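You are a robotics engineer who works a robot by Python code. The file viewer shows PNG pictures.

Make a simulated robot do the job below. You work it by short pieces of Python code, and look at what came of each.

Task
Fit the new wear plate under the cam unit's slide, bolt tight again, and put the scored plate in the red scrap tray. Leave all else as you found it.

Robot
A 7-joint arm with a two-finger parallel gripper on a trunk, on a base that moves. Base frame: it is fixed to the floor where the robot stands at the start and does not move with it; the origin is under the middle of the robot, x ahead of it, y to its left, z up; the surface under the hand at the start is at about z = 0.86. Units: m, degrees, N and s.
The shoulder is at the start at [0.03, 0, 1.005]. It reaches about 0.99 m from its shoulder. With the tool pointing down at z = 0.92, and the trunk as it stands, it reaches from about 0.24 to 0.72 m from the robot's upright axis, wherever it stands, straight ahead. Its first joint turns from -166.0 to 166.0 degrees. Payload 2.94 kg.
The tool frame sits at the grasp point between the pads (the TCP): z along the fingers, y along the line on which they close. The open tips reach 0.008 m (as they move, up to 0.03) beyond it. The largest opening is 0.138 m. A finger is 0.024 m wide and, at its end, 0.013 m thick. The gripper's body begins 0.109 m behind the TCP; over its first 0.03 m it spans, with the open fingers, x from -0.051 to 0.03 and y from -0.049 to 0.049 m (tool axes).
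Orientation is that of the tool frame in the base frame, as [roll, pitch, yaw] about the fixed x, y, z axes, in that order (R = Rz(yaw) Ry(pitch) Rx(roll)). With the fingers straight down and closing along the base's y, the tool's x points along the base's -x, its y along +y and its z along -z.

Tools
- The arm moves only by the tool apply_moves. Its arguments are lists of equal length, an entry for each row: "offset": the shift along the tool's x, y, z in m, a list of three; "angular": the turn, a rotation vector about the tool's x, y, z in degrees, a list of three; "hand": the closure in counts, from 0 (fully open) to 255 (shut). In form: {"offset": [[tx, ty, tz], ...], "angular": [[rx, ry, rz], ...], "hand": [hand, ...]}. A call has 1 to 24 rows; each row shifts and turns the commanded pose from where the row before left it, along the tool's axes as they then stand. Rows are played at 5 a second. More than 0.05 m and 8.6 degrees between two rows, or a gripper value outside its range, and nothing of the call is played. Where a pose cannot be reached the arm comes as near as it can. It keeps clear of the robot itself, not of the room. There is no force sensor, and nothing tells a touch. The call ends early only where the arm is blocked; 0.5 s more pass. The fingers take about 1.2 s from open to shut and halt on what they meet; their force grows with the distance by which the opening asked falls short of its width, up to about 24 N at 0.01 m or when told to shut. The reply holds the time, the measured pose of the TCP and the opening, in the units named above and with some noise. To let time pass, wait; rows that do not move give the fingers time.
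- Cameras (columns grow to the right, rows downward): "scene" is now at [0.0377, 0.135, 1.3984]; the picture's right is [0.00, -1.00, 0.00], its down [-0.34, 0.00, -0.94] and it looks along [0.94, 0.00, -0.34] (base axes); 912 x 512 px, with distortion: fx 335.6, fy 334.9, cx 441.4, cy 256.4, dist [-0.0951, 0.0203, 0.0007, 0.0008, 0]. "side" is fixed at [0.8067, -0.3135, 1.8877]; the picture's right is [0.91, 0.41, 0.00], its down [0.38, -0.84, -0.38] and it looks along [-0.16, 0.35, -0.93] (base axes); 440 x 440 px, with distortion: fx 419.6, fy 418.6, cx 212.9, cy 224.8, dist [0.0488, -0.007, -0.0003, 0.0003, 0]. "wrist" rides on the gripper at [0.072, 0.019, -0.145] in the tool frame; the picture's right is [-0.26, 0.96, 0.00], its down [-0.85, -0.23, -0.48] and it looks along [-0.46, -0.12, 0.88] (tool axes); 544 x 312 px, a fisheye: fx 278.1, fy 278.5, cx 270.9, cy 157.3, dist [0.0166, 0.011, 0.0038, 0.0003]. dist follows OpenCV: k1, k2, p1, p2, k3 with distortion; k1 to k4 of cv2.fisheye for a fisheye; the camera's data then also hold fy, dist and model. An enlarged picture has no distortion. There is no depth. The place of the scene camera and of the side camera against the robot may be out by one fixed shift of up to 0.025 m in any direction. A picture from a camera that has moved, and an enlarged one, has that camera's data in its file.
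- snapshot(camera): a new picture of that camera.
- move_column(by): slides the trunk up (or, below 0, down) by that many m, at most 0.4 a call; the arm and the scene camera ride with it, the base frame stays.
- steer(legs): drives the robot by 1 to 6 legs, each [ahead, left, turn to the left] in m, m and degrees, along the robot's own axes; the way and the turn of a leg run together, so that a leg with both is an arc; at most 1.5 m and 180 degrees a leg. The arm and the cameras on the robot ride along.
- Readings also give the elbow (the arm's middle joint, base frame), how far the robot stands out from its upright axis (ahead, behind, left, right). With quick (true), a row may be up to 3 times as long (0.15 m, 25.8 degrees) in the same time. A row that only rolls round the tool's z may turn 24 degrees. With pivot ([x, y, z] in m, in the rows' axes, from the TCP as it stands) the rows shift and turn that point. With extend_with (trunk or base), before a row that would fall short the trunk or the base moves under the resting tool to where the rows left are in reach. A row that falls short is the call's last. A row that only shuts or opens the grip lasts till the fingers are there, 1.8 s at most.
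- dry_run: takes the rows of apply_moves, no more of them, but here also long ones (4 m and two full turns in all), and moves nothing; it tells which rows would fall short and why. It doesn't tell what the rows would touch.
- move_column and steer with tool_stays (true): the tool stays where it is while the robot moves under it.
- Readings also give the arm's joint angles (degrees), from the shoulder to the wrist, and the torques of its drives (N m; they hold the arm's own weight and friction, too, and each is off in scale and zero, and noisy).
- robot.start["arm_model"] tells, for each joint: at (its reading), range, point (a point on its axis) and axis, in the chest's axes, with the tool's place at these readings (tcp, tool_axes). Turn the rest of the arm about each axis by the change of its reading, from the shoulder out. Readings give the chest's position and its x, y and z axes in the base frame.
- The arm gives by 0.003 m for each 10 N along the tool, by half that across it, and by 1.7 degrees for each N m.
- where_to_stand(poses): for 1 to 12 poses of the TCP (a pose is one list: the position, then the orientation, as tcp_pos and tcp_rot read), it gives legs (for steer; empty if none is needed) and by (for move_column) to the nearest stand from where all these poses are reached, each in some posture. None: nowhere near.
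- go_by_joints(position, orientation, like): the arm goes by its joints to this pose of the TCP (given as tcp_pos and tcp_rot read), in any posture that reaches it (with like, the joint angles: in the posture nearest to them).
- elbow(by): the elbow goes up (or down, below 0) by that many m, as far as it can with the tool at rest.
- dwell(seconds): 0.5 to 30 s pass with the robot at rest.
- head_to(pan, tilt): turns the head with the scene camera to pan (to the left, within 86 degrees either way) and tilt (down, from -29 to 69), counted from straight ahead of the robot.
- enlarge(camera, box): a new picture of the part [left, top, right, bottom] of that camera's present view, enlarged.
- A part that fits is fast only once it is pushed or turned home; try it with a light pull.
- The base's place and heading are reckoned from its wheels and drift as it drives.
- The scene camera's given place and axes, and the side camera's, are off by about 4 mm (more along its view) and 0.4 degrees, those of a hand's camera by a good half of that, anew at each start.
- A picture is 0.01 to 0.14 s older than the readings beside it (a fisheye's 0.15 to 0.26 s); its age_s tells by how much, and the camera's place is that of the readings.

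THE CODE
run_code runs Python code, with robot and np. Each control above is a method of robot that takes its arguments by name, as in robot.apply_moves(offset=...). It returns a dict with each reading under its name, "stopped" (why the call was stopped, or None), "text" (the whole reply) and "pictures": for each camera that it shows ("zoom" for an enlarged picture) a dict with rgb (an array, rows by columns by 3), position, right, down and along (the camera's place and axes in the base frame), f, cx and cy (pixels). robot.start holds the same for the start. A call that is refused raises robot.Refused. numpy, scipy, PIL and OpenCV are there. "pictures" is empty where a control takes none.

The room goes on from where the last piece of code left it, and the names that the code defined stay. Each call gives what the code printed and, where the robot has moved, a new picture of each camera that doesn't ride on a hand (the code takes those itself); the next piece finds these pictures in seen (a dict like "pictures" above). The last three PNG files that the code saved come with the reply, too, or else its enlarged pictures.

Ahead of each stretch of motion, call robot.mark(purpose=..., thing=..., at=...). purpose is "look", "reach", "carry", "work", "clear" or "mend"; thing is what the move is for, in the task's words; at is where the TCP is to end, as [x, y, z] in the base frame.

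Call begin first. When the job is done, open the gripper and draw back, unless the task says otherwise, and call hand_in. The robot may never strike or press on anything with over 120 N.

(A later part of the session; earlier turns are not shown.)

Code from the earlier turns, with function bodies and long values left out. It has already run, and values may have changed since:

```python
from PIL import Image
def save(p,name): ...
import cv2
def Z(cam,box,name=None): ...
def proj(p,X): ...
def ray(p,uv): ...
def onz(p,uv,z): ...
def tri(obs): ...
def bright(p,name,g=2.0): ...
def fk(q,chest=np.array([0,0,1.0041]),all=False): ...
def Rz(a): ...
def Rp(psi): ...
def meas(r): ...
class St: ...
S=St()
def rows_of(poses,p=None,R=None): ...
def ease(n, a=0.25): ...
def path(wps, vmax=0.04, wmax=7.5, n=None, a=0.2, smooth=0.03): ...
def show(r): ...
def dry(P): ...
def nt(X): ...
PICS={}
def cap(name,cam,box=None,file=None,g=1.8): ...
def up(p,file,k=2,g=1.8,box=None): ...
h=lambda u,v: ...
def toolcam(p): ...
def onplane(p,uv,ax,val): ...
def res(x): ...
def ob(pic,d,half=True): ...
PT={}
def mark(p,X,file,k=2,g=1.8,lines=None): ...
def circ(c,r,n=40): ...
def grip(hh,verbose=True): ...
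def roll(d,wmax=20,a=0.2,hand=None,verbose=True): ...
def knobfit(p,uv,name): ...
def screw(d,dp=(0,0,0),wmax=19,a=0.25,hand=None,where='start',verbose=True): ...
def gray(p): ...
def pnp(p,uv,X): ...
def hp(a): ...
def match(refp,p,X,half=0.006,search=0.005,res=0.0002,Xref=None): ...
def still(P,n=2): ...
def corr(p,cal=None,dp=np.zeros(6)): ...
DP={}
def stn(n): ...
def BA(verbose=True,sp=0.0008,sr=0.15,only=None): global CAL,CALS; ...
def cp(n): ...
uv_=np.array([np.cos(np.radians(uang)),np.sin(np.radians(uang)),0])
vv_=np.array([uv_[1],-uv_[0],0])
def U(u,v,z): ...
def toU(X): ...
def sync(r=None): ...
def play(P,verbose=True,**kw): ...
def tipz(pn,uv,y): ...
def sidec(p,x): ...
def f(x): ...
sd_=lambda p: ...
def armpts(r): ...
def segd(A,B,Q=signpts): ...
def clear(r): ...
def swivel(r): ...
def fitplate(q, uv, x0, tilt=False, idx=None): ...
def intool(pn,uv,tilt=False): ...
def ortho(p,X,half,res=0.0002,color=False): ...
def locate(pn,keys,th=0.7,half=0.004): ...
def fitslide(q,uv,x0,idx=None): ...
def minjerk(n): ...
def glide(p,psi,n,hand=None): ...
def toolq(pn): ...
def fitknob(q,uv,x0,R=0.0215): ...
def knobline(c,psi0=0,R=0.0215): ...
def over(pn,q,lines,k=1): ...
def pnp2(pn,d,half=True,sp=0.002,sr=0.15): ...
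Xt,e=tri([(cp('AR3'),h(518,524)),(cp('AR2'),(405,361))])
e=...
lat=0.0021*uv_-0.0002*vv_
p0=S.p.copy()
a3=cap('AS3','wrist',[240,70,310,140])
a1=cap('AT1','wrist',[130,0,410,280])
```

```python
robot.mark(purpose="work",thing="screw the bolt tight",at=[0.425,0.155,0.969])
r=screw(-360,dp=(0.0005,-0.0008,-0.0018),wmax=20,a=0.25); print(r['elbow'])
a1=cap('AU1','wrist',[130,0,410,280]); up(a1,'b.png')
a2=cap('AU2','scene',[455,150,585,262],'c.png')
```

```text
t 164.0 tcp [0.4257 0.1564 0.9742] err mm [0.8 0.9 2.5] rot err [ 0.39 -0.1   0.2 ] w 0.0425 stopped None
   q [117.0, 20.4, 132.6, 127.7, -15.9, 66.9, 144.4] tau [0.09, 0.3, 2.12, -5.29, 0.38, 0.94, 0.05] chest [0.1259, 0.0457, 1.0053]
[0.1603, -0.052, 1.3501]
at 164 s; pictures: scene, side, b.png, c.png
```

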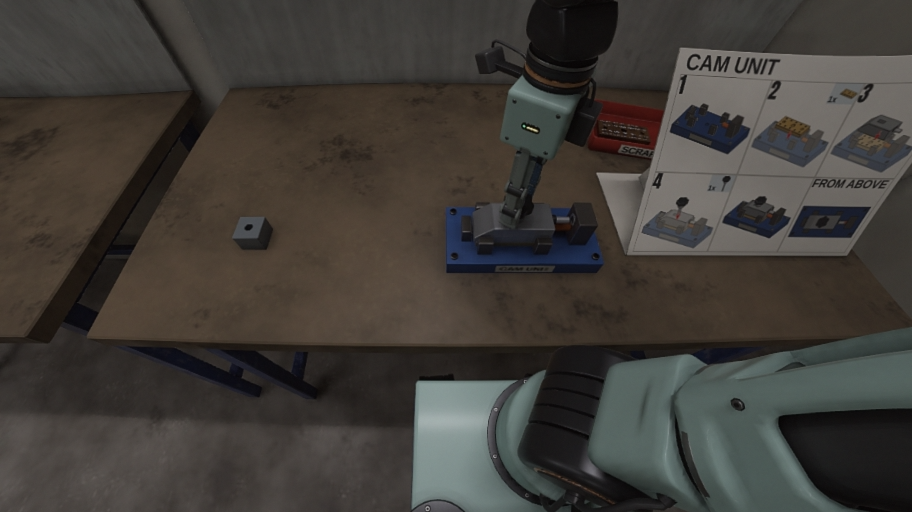

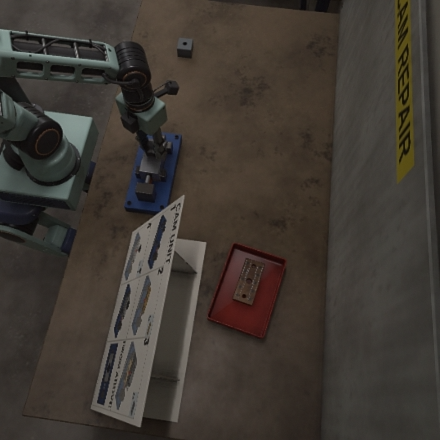

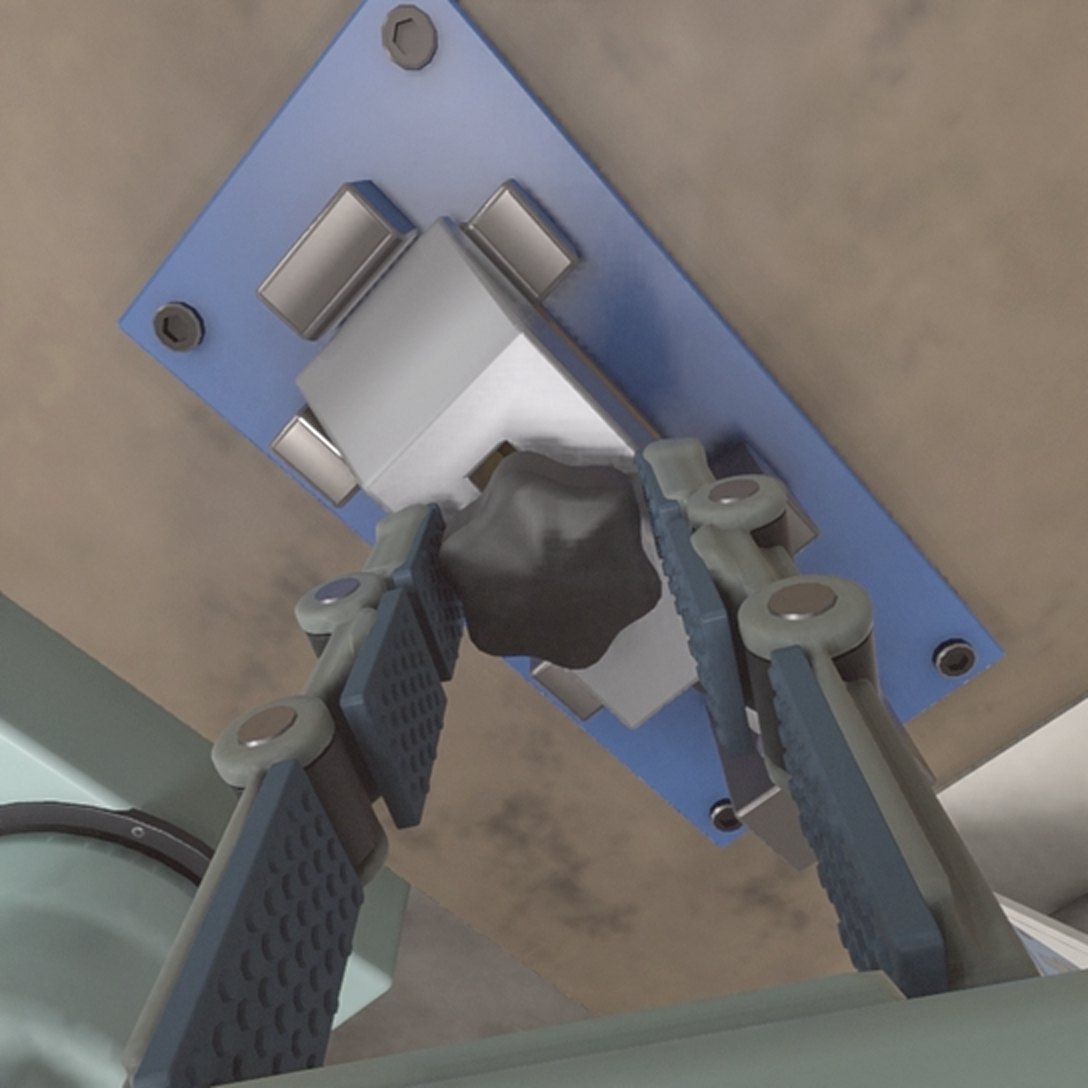

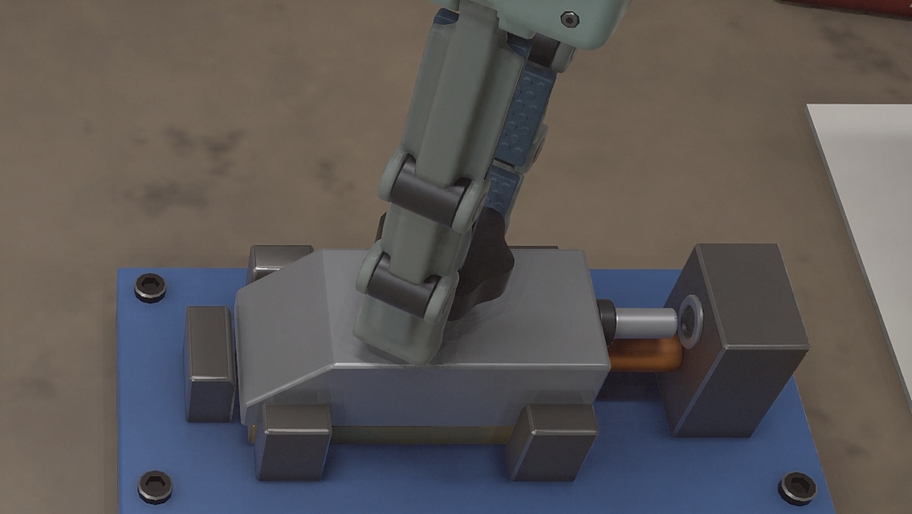

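```python
tin=1
for i in range(2):
    r=play([(S.p+[0,0,0.0018],S.psi,150)],False)
    r=screw(360,wmax=22,a=0.25,verbose=False)
    r=grip(255)
    r=screw(-360,dp=(0,0,-0.0033),wmax=21,a=0.25); tin+=1
    if r['stopped'] or abs(r['joint torques'][6])>0.25: break
print(tin)
a1=cap('AV1','wrist',[130,0,410,280]); up(a1,'b.png')
a2=cap('AV2','scene',[455,150,585,262],'c.png')
```

```text
t 170.3 tcp [0.4243 0.1551 0.9728] err mm [-0.6 -0.4 -0.7] rot err [ 0.1  -0.03  0.2 ] w 0.0424 stopped None
   q [64.0, 72.1, 126.5, 127.8, -52.5, 104.9, -164.6] tau [-0.38, -10.54, 6.49, -4.37, 0.79, 0.18, 0.04] chest [0.1271, 0.0452, 1.0052]
t 175.2 tcp [0.4246 0.1549 0.9721] err mm [-0.3 -0.6  1.9] rot err [ 0.19 -0.05 -0.  ] w 0.0424 stopped None
   q [119.1, 19.1, 133.9, 127.9, -14.9, 66.4, 143.2] tau [-0.66, 0.2, 2.69, -6.77, 0.65, -0.58, 0.08] chest [0.127, 0.045, 1.0059]
t 181.9 tcp [0.4239 0.1535 0.9715] err mm [-1.  -2.  -0.5] rot err [ 0.17 -0.15 -0.  ] w 0.0425 stopped None
   q [63.9, 72.3, 126.4, 127.9, -52.8, 104.9, -164.3] tau [-0.5, -10.73, 6.42, -4.51, 0.79, 0.2, 0.02] chest [0.1274, 0.0452, 1.0043]
t 186.8 tcp [0.4251 0.1548 0.9705] err mm [ 0.2 -0.7  1.8] rot err [-0.19  0.05  0.2 ] w 0.0425 stopped None
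   q [119.8, 18.8, 134.5, 127.9, -14.7, 66.3, 142.9] tau [-0.54, 0.26, 2.69, -6.19, 0.98, 0.03, 0.07] chest [0.1271, 0.0448, 1.0045]
3
at 187 s; pictures: scene, side, b.png, c.png
```

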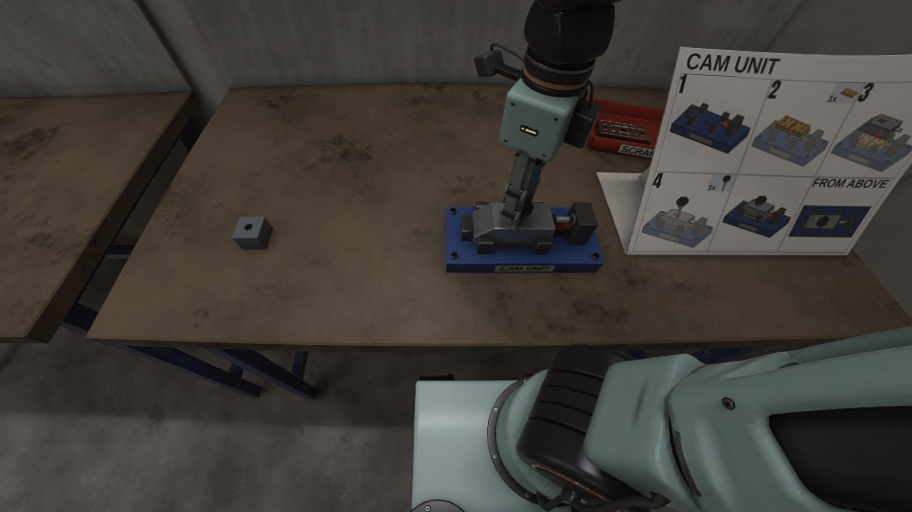

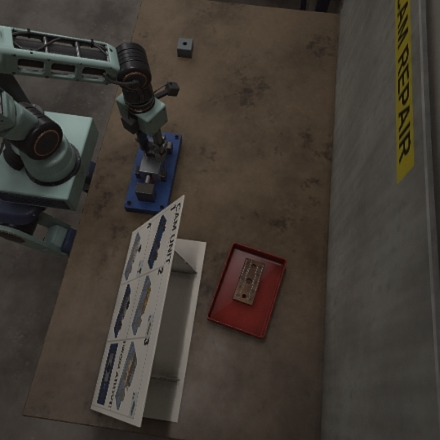

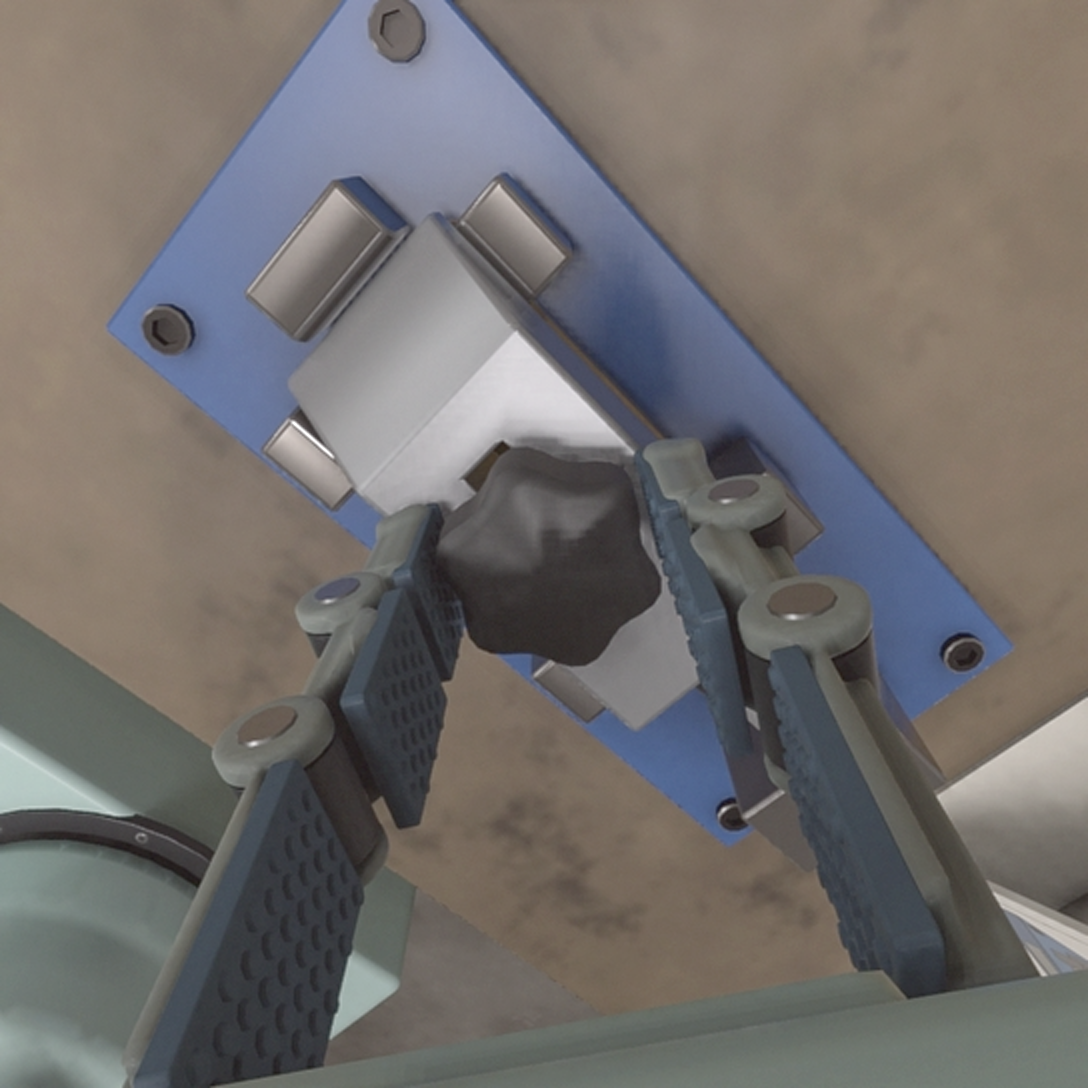

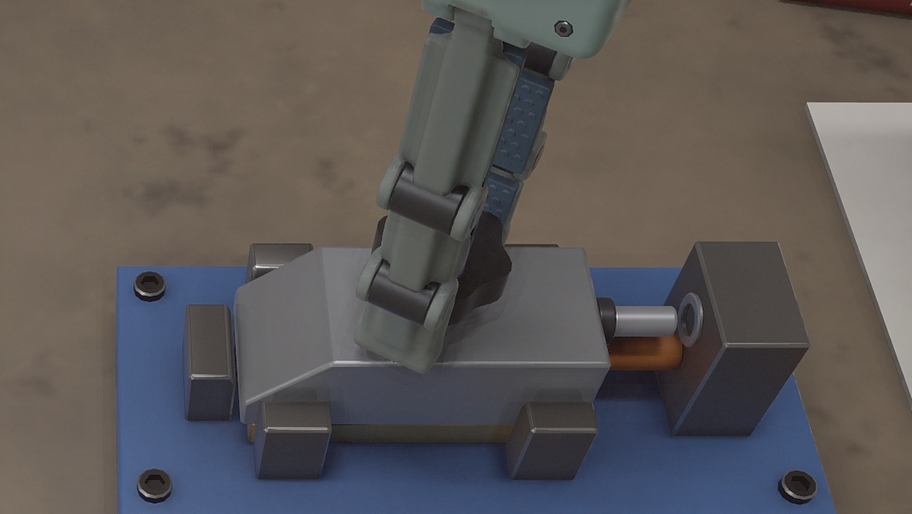

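```python
r=play([(S.p+[0,0,0.0016],S.psi,150)],False)
r=screw(360,wmax=22,a=0.25,verbose=False)
r=grip(255)
b0=cap('AW1','wrist',[205,45,345,185]); up(b0,'a.png')
done=0
for st,dz in ((120,-0.002),(80,-0.0004),(80,-0.0003),(80,-0.0003)):
    r=screw(-st,dp=(0,0,dz),wmax=14,a=0.3); done+=st
    if r['stopped'] or abs(r['joint torques'][6])>0.22: break
print(done)
b1=cap('AX1','wrist',[205,45,345,185]); up(b1,'b.png')
a2=cap('AX2','scene',[455,150,585,262],'c.png')
```

```text
t 193.3 tcp [0.425  0.1548 0.9686] err mm [ 0.1 -0.7 -1.7] rot err [ 0.17 -0.15  0.2 ] w 0.0425 stopped None
   q [64.2, 72.4, 125.9, 128.3, -53.0, 104.4, -164.7] tau [-0.46, -10.72, 6.71, -5.09, 0.14, -0.03, 0.02] chest [0.1276, 0.0447, 1.0059]
t 196.2 tcp [0.4245 0.1555 0.9696] err mm [-0.4 -0.   1.3] rot err [-0.07 -0.07 -0.3 ] w 0.0425 stopped None
   q [86.4, 42.0, 119.5, 128.3, -36.5, 78.5, -69.6] tau [0.21, -4.52, 4.6, -5.16, 0.46, 0.27, 0.13] chest [0.1277, 0.0448, 1.0057]
t 198.2 tcp [0.425  0.1555 0.9692] err mm [ 0.1 -0.   1.3] rot err [ 0.33 -0.23 -0.3 ] w 0.0425 stopped None
   q [106.6, 24.8, 125.9, 128.5, -21.4, 67.9, -8.7] tau [-0.74, -1.39, 3.19, -6.11, 0.98, 0.26, 0.1] chest [0.1277, 0.0445, 1.0063]
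t 200.2 tcp [0.4226 0.1546 0.969 ] err mm [-2.3 -0.9  1.4] rot err [-0.08 -0.18 -0.2 ] w 0.0425 stopped None
   q [113.9, 20.9, 130.2, 128.4, -17.4, 66.4, 66.4] tau [0.35, 0.86, 2.29, -5.79, 0.05, 0.24, 0.06] chest [0.1277, 0.0446, 1.0062]
t 202.3 tcp [0.4222 0.1544 0.9686] err mm [-2.7 -1.1  1.3] rot err [-0.03 -0.1  -0.  ] w 0.0425 stopped None
   q [119.3, 19.0, 134.0, 128.4, -15.0, 65.7, 143.5] tau [-0.68, 0.42, 2.49, -6.06, 0.85, 0.38, 0.08] chest [0.1259, 0.0455, 1.0068]
360
at 202 s; pictures: scene, side, a.png, b.png, c.png
```

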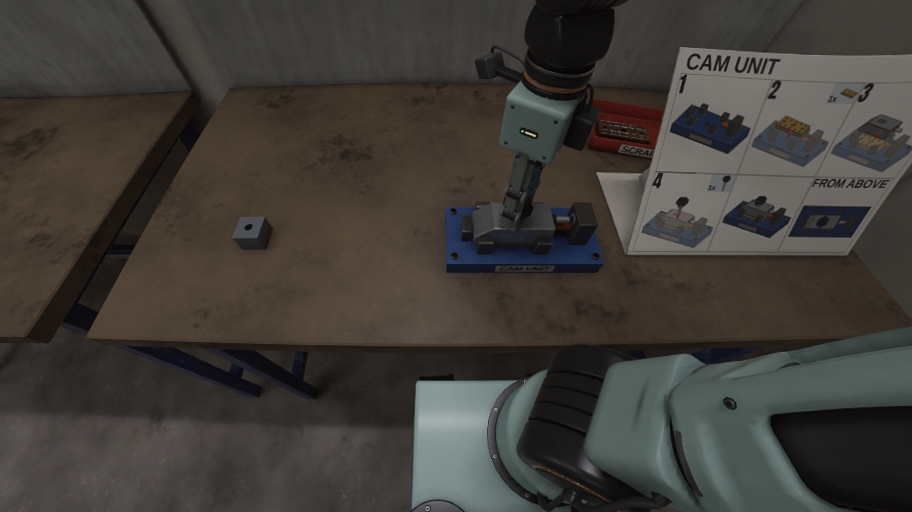

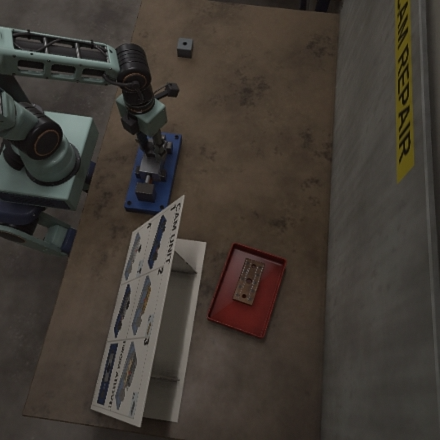

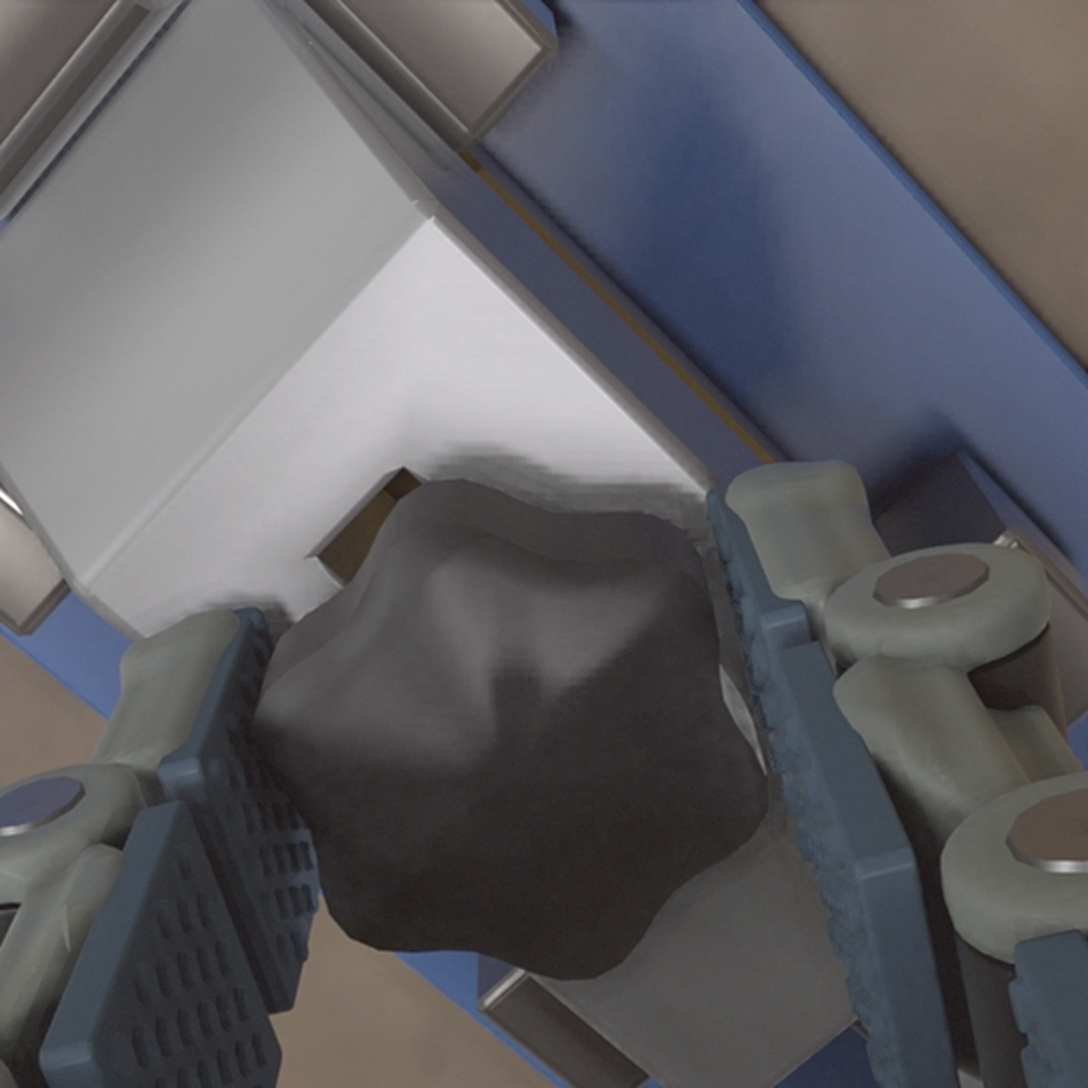

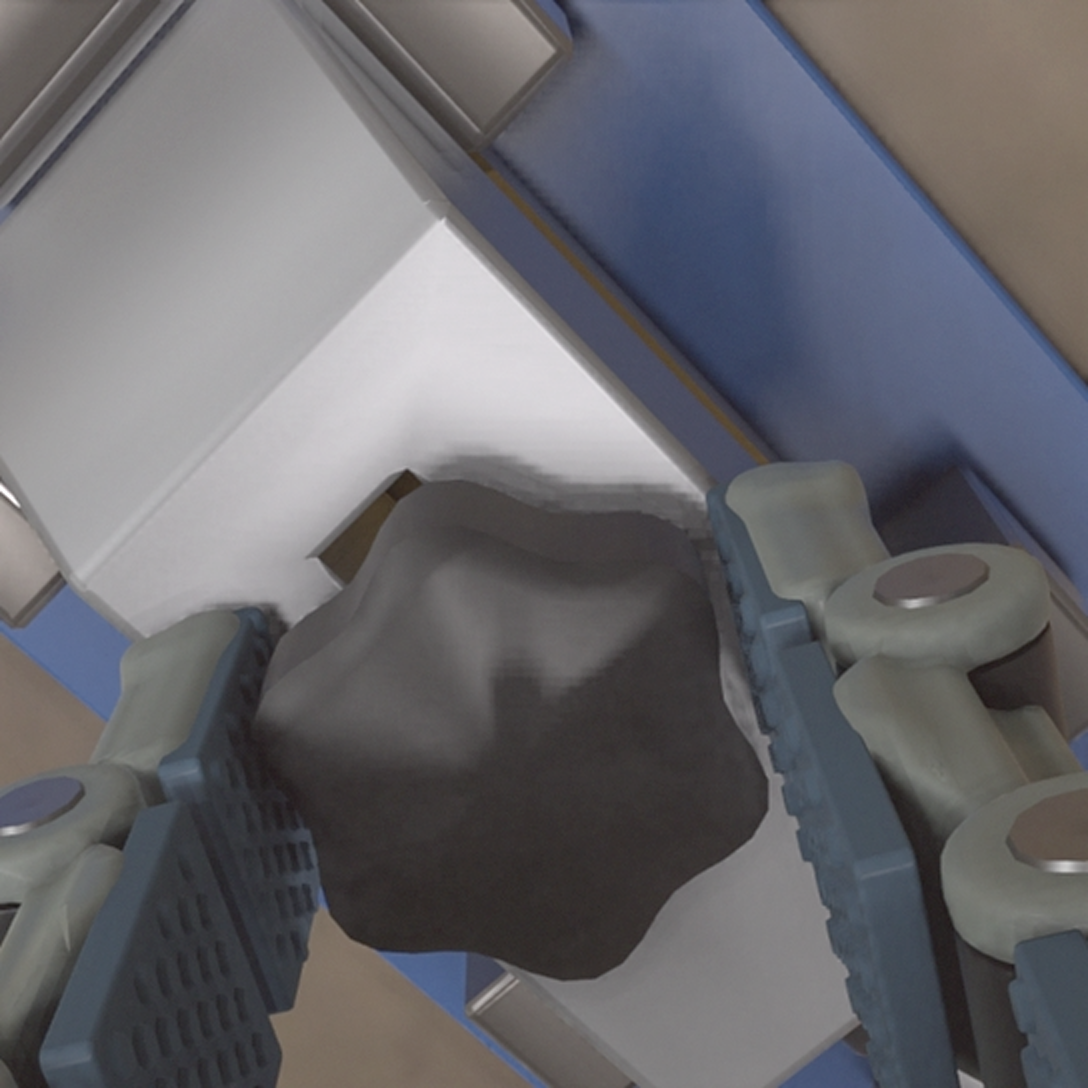

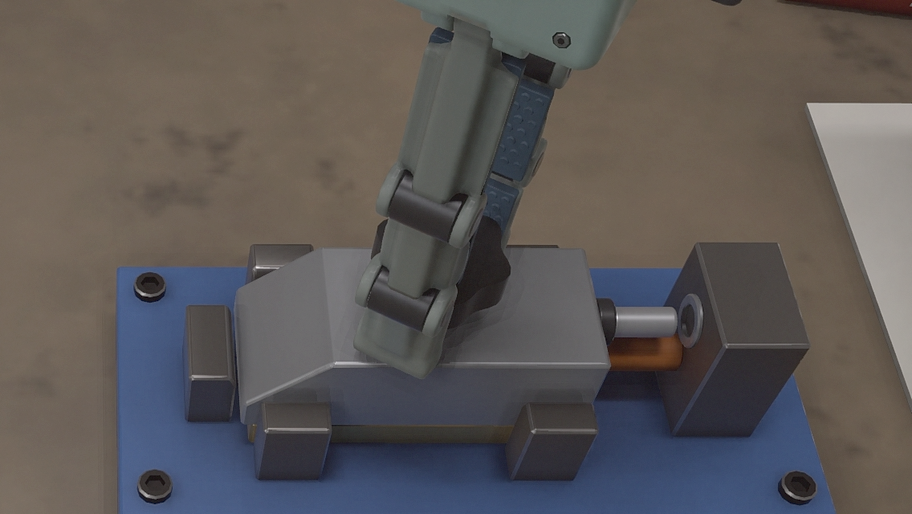

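```python
r=play(still([(S.p.copy(),S.psi-a,255) for a in (3,9,16,21,23)],1))
b1=cap('AY1','wrist',[130,0,410,280]); up(b1,'b.png')
b2=cap('AY2','wrist',[205,45,345,185]); up(b2,'a.png')
```

```text
t 203.5 tcp [0.4253 0.1541 0.9688] err mm [ 0.4 -1.4  1.5] rot err [-0.03 -0.36  0.1 ] w 0.0417 stopped None
   q [123.5, 17.8, 137.1, 128.5, -13.4, 65.0, 164.4] tau [0.03, 2.0, 2.11, -5.85, 0.48, 0.59, 0.27] chest [0.1259, 0.0456, 1.0068]
at 204 s; pictures: scene, side, b.png, a.png
```

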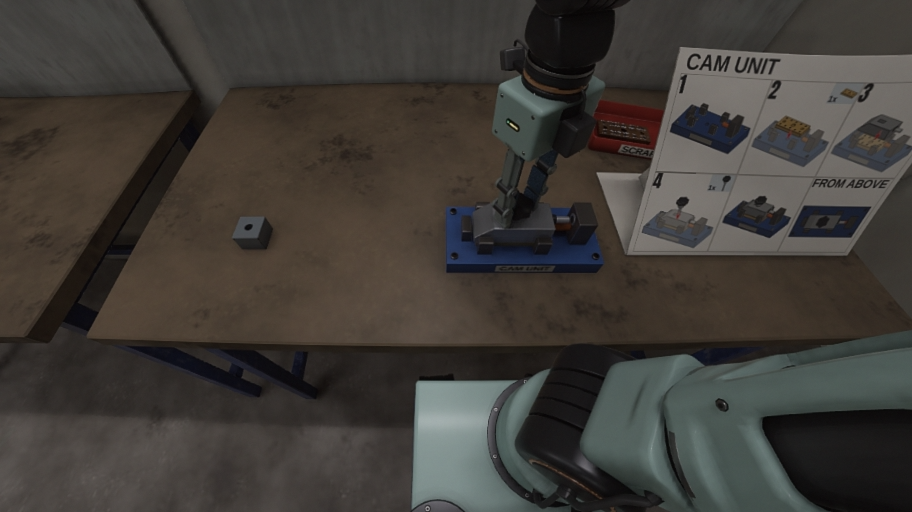

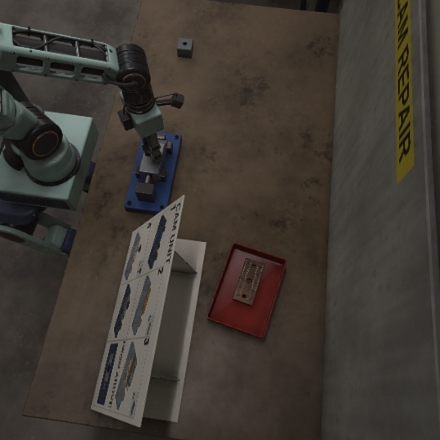

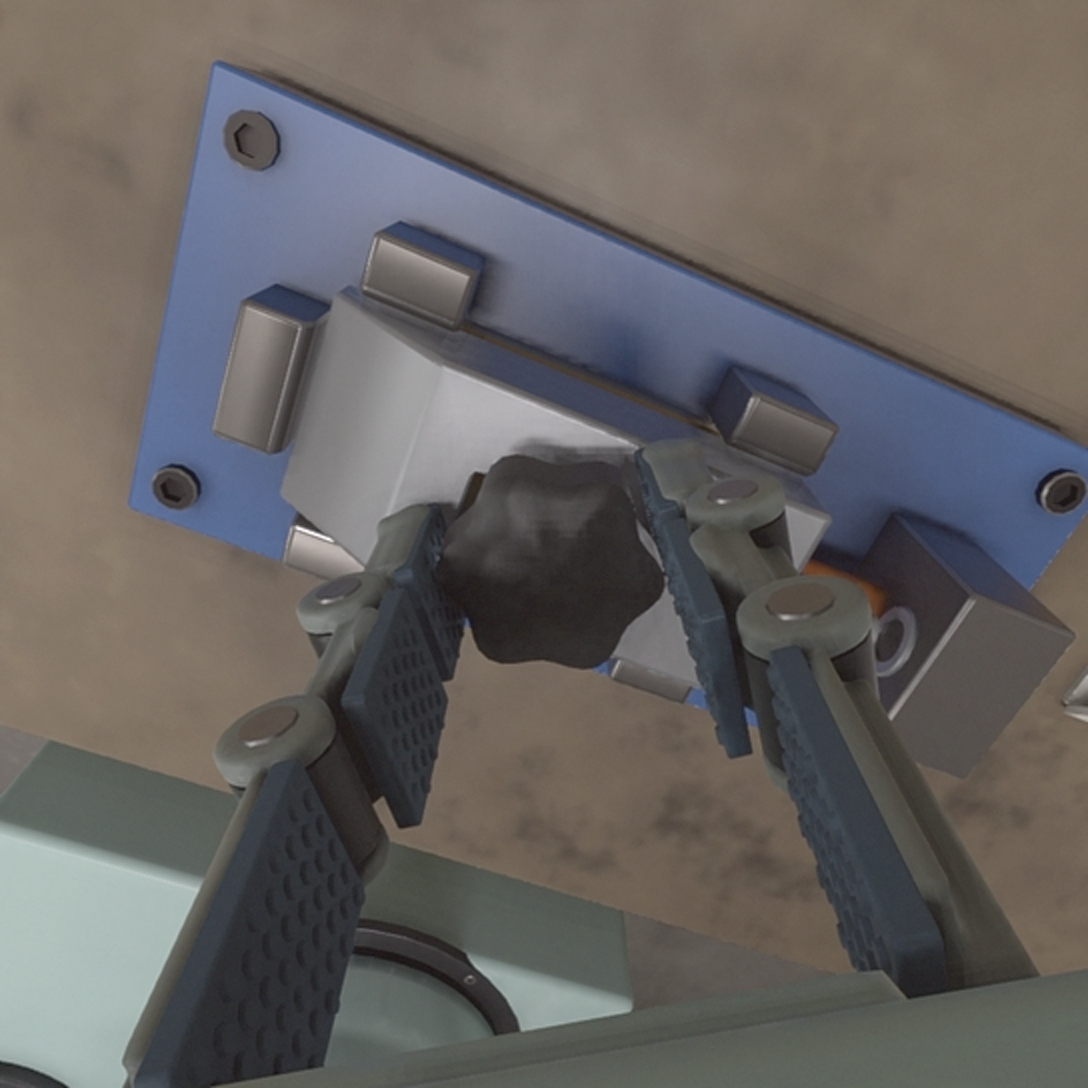

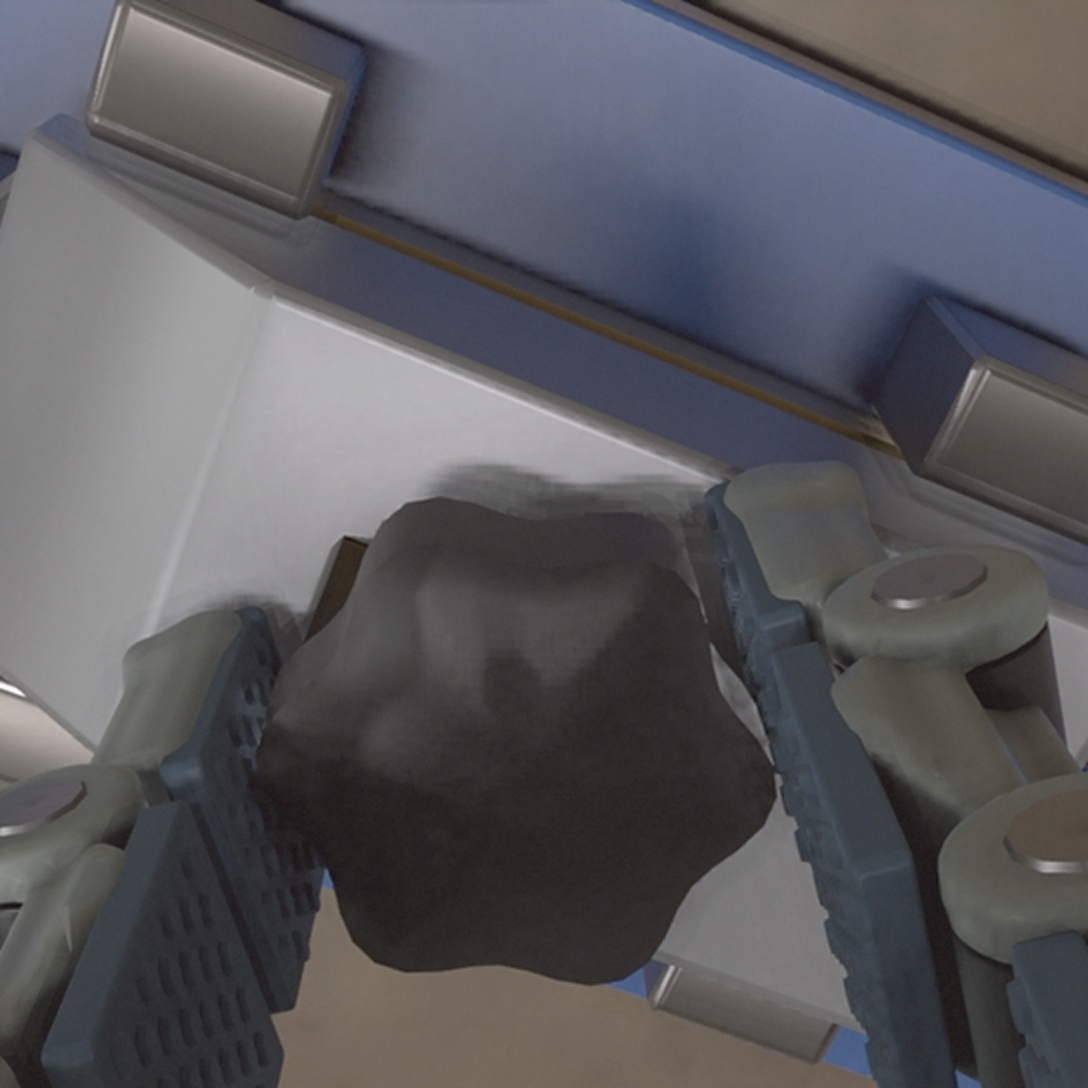

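```python
def lobeang(pn,uvs,z=None,tool=True):
    q=toolq(pn); P_=onz(q,[h(*u) for u in uvs],-0.0065); c=P_.mean(0); a=np.degrees(np.arctan2(P_[:,1]-c[1],P_[:,0]-c[0]))
    m=np.degrees(np.angle(np.exp(1j*np.radians(6*a)).mean()))/6
    R=PICS[pn]['tR']; psi=np.degrees(np.arctan2(-R[0,1],R[1,1]))
    print(pn,'centre',c,'in hand',round(m,1),'psi',round(psi,1),'world',round((m+psi)%60,1))
lobeang('AW1',[(254,722),(452,528),(698,580),(768,800),(588,979),(350,938)])
lobeang('AX1',[(254,722),(452,528),(698,580),(769,802),(588,980),(350,938)])
lobeang('AY2',[(259,765),(420,548),(675,570),(775,780),(615,981),(375,963)])
lobeang('D0',[(394,610),(492,512),(618,540),(648,665),(556,741),(430,710)])
lobeang('F1',[(437,535),(523,455),(628,478),(658,585),(575,660),(472,636)])
Image.fromarray(np.hstack([cv2.resize(np.clip(ortho(PICS[n],PICS[n]['tp']+[0,0,-0.0065],0.035,color=True)*2.6,0,255).astype('uint8'),None,fx=1.3,fy=1.3) for n in ['D0','G1','AW1','AY2']])).save('a.png')
```

```text
AW1 centre [ 0.0014  0.     -0.0065] in hand 3.0 psi -104.8 world 18.2
AX1 centre [-0.0014  0.0034 -0.0065] in hand 2.7 psi -105.0 world 17.7
AY2 centre [-0.0005 -0.0008 -0.0065] in hand 10.1 psi -127.9 world 2.2
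D0 centre [-0.0022  0.0008 -0.0065] in hand 0.0 psi -105.1 world 14.9
F1 centre [-0.0016  0.0018 -0.0065] in hand 0.4 psi -104.9 world 15.5
at 204 s; pictures: a.png
```

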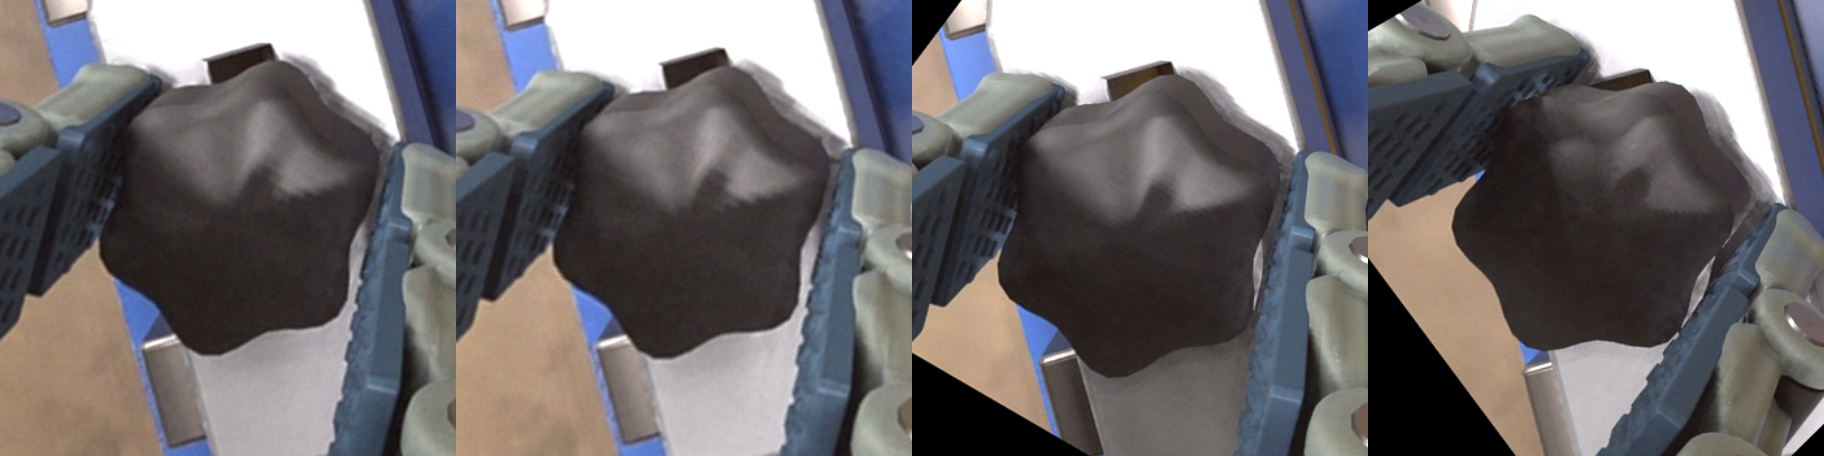

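```python
r=play([(S.p+[0,0,0.0012],S.psi,155)],False)
r=screw(-57.8-S.psi,wmax=16,a=0.3,verbose=False)
r=grip(255)
b0=cap('AZ1','wrist',[205,45,345,185]); up(b0,'a.png')
r=play(still([(S.p+[0,0,-0.0008],S.psi-a,255) for a in (2,6,11,16,21,25,27)],2))
b1=cap('BA1','wrist',[205,45,345,185]); up(b1,'b.png')
Image.fromarray(np.hstack([cv2.resize(np.clip(ortho(PICS[n],PICS[n]['tp']+[0,0,-0.0065],0.035,color=True)*2.6,0,255).astype('uint8'),None,fx=1.3,fy=1.3) for n in ['AY2','AZ1','BA1']])).save('c.png')
```

```text
t 207.0 tcp [0.4258 0.1554 0.9678] err mm [ 0.9 -0.1 -0.7] rot err [-0.06 -0.28  0.  ] w 0.0425 stopped None
   q [106.3, 24.9, 125.9, 128.5, -21.8, 68.2, 104.4] tau [0.15, 0.04, 3.62, -6.29, 0.17, 0.61, 0.18] chest [0.1261, 0.0457, 1.007]
t 208.9 tcp [0.4243 0.1563 0.9681] err mm [-0.6  0.8  0.4] rot err [ 0.21 -0.08  1.5 ] w 0.0419 stopped None
   q [113.5, 21.3, 130.0, 128.6, -17.6, 66.3, 124.8] tau [0.96, 0.52, 1.78, -6.92, 0.38, 1.14, 0.79] chest [0.1272, 0.0466, 1.0064]
at 209 s; pictures: scene, side, a.png, b.png, c.png
```

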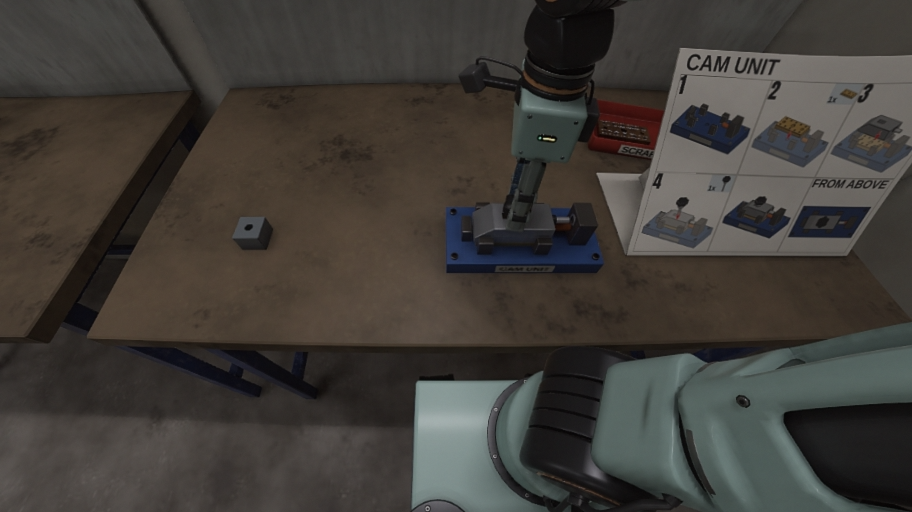

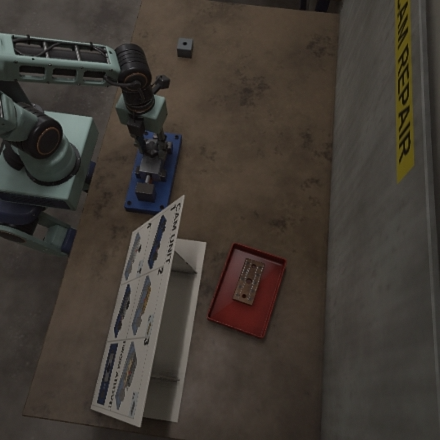

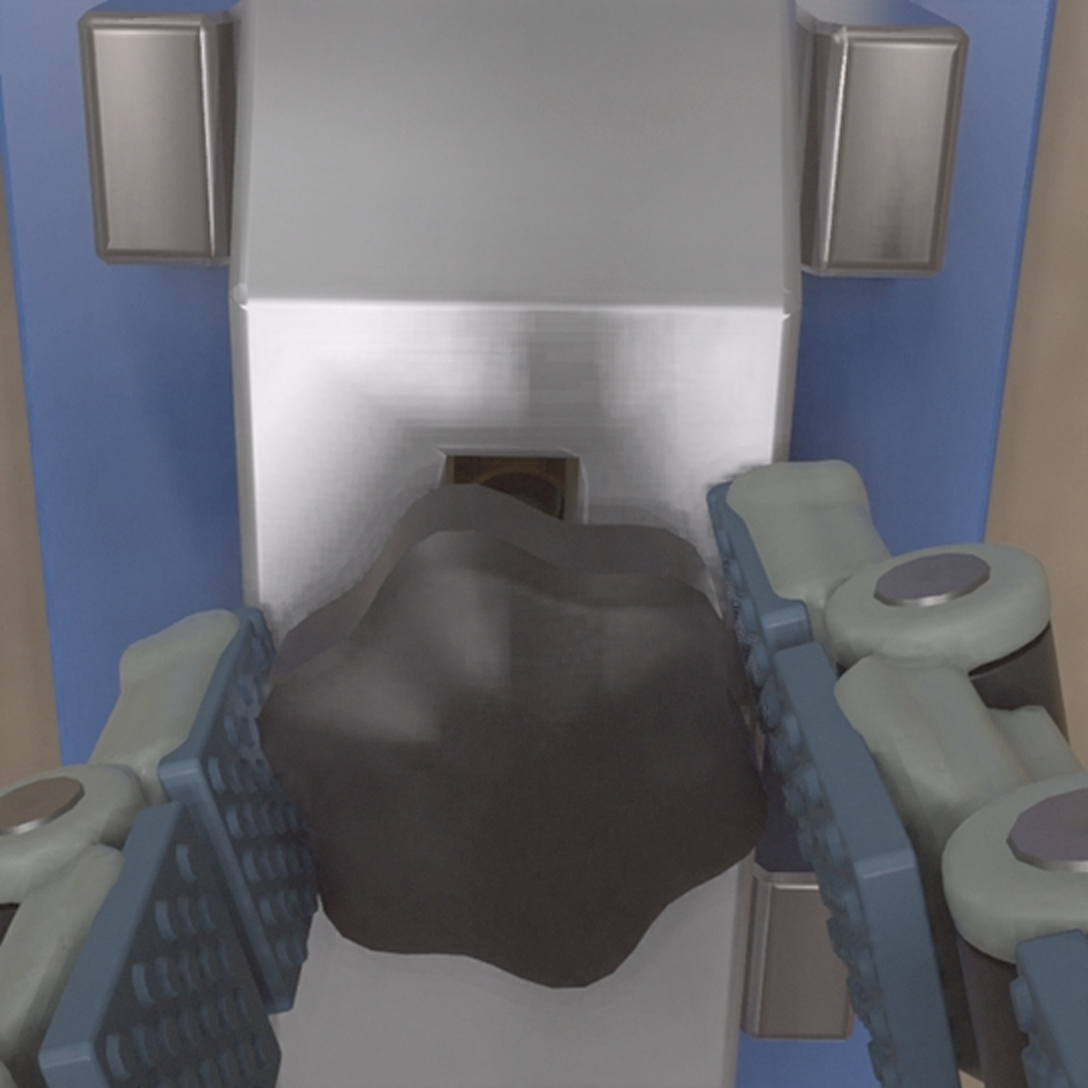

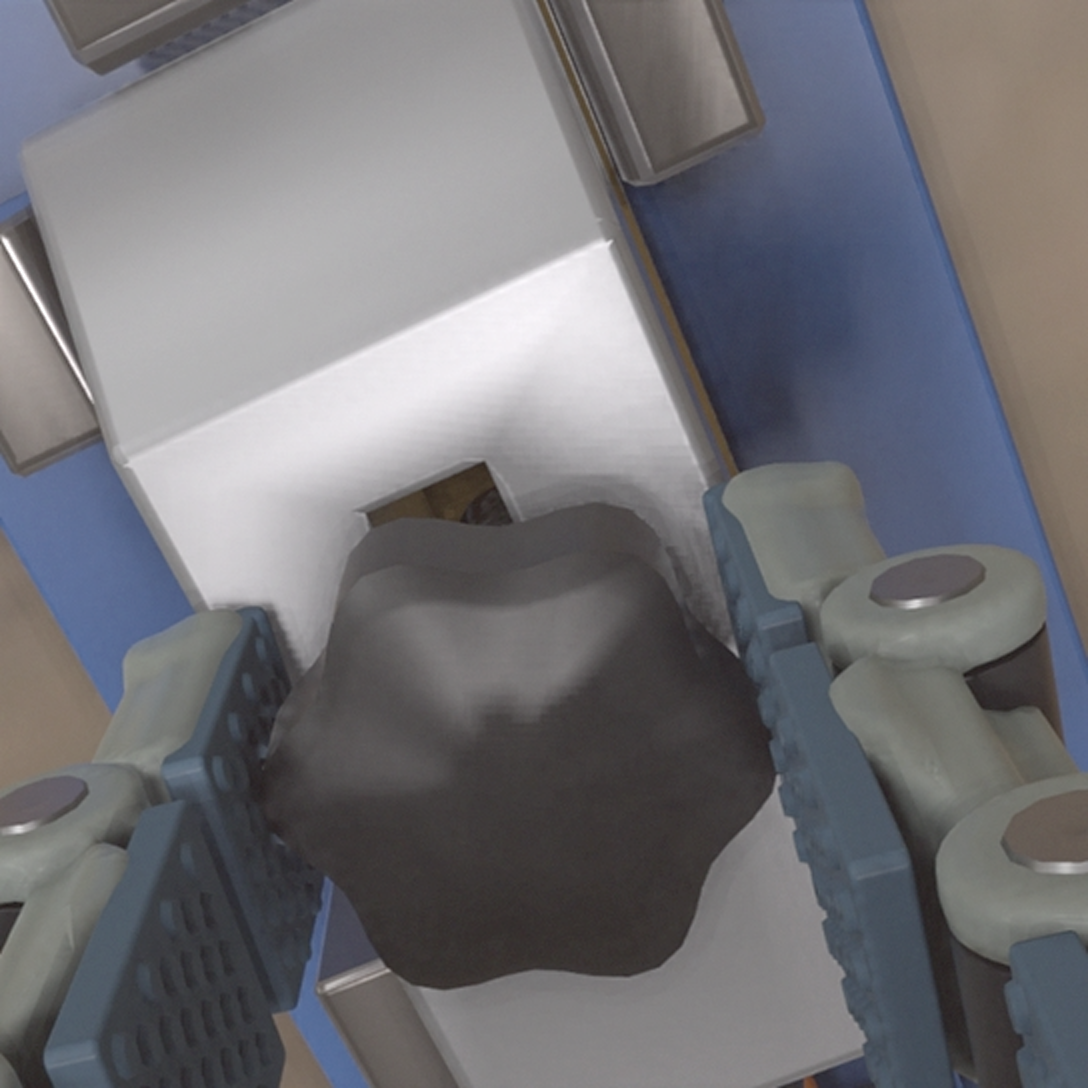

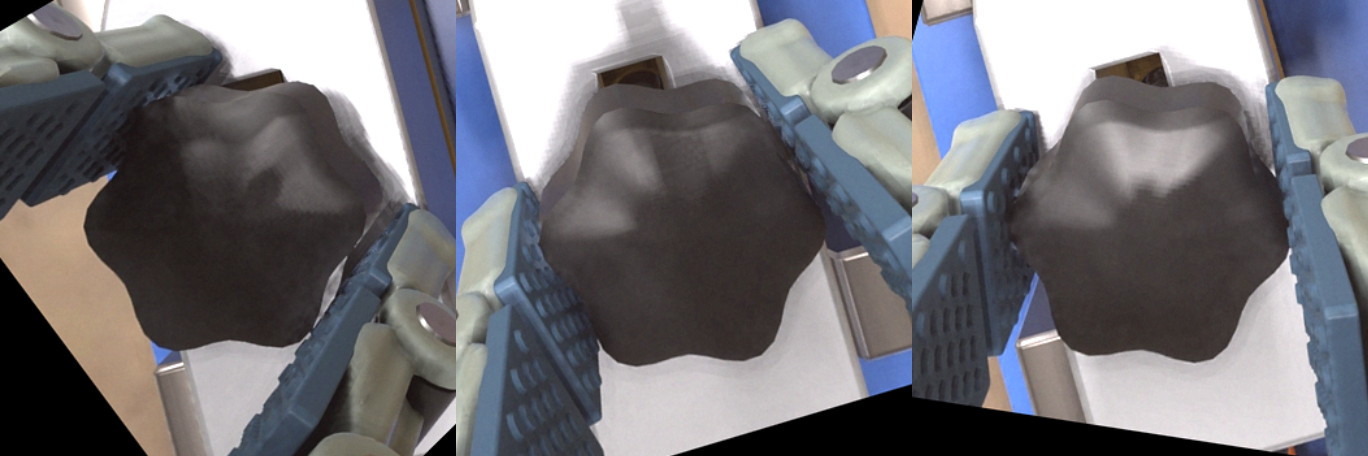

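```python
lobeang('AZ1',[(261,715),(465,531),(705,598),(765,830),(575,988),(345,940)])
lobeang('BA1',[(264,812),(378,578),(630,552),(776,745),(650,975),(428,986)])
robot.mark(purpose="clear",thing="bolt",at=[0.39,0.25,1.09])
r=play([(S.p+[0,0,0.0008],S.psi+1,140)],False)
P=still(path([(S.p+[0,0,0.07],S.psi,90),([0.39,0.25,1.09],S.psi+15,0)],vmax=0.035,a=0.25,smooth=0.03))
dry(P)
r=play(P); print(r['elbow'])
e1=cap('BB1','scene',[435,180,615,282],'a.png')
e2=cap('BB2','side',[115,125,205,215]); up(e2,'b.png')
e3=cap('BB3','side',[195,235,305,345]); up(e3,'c.png')
```

```text
AZ1 centre [ 0.0009 -0.0005 -0.0065] in hand -0.4 psi -57.8 world 1.8
BA1 centre [ 0.0008  0.0017 -0.0065] in hand 20.6 psi -83.3 world 57.3
9 every row is in reach
t 211.6 tcp [0.3894 0.2508 1.0917] err mm [-0.6  0.8  1.7] rot err [-0.06 -0.13 -0.2 ] w 0.1377 stopped None
   q [93.5, 21.4, 134.4, 108.5, -15.4, 86.8, 128.5] tau [-0.1, 1.14, 2.39, -8.64, 0.14, -0.01, -0.01] chest [0.127, 0.0455, 1.0048]
[0.2031, -0.0487, 1.3469]
at 212 s; pictures: scene, side, a.png, b.png, c.png
```

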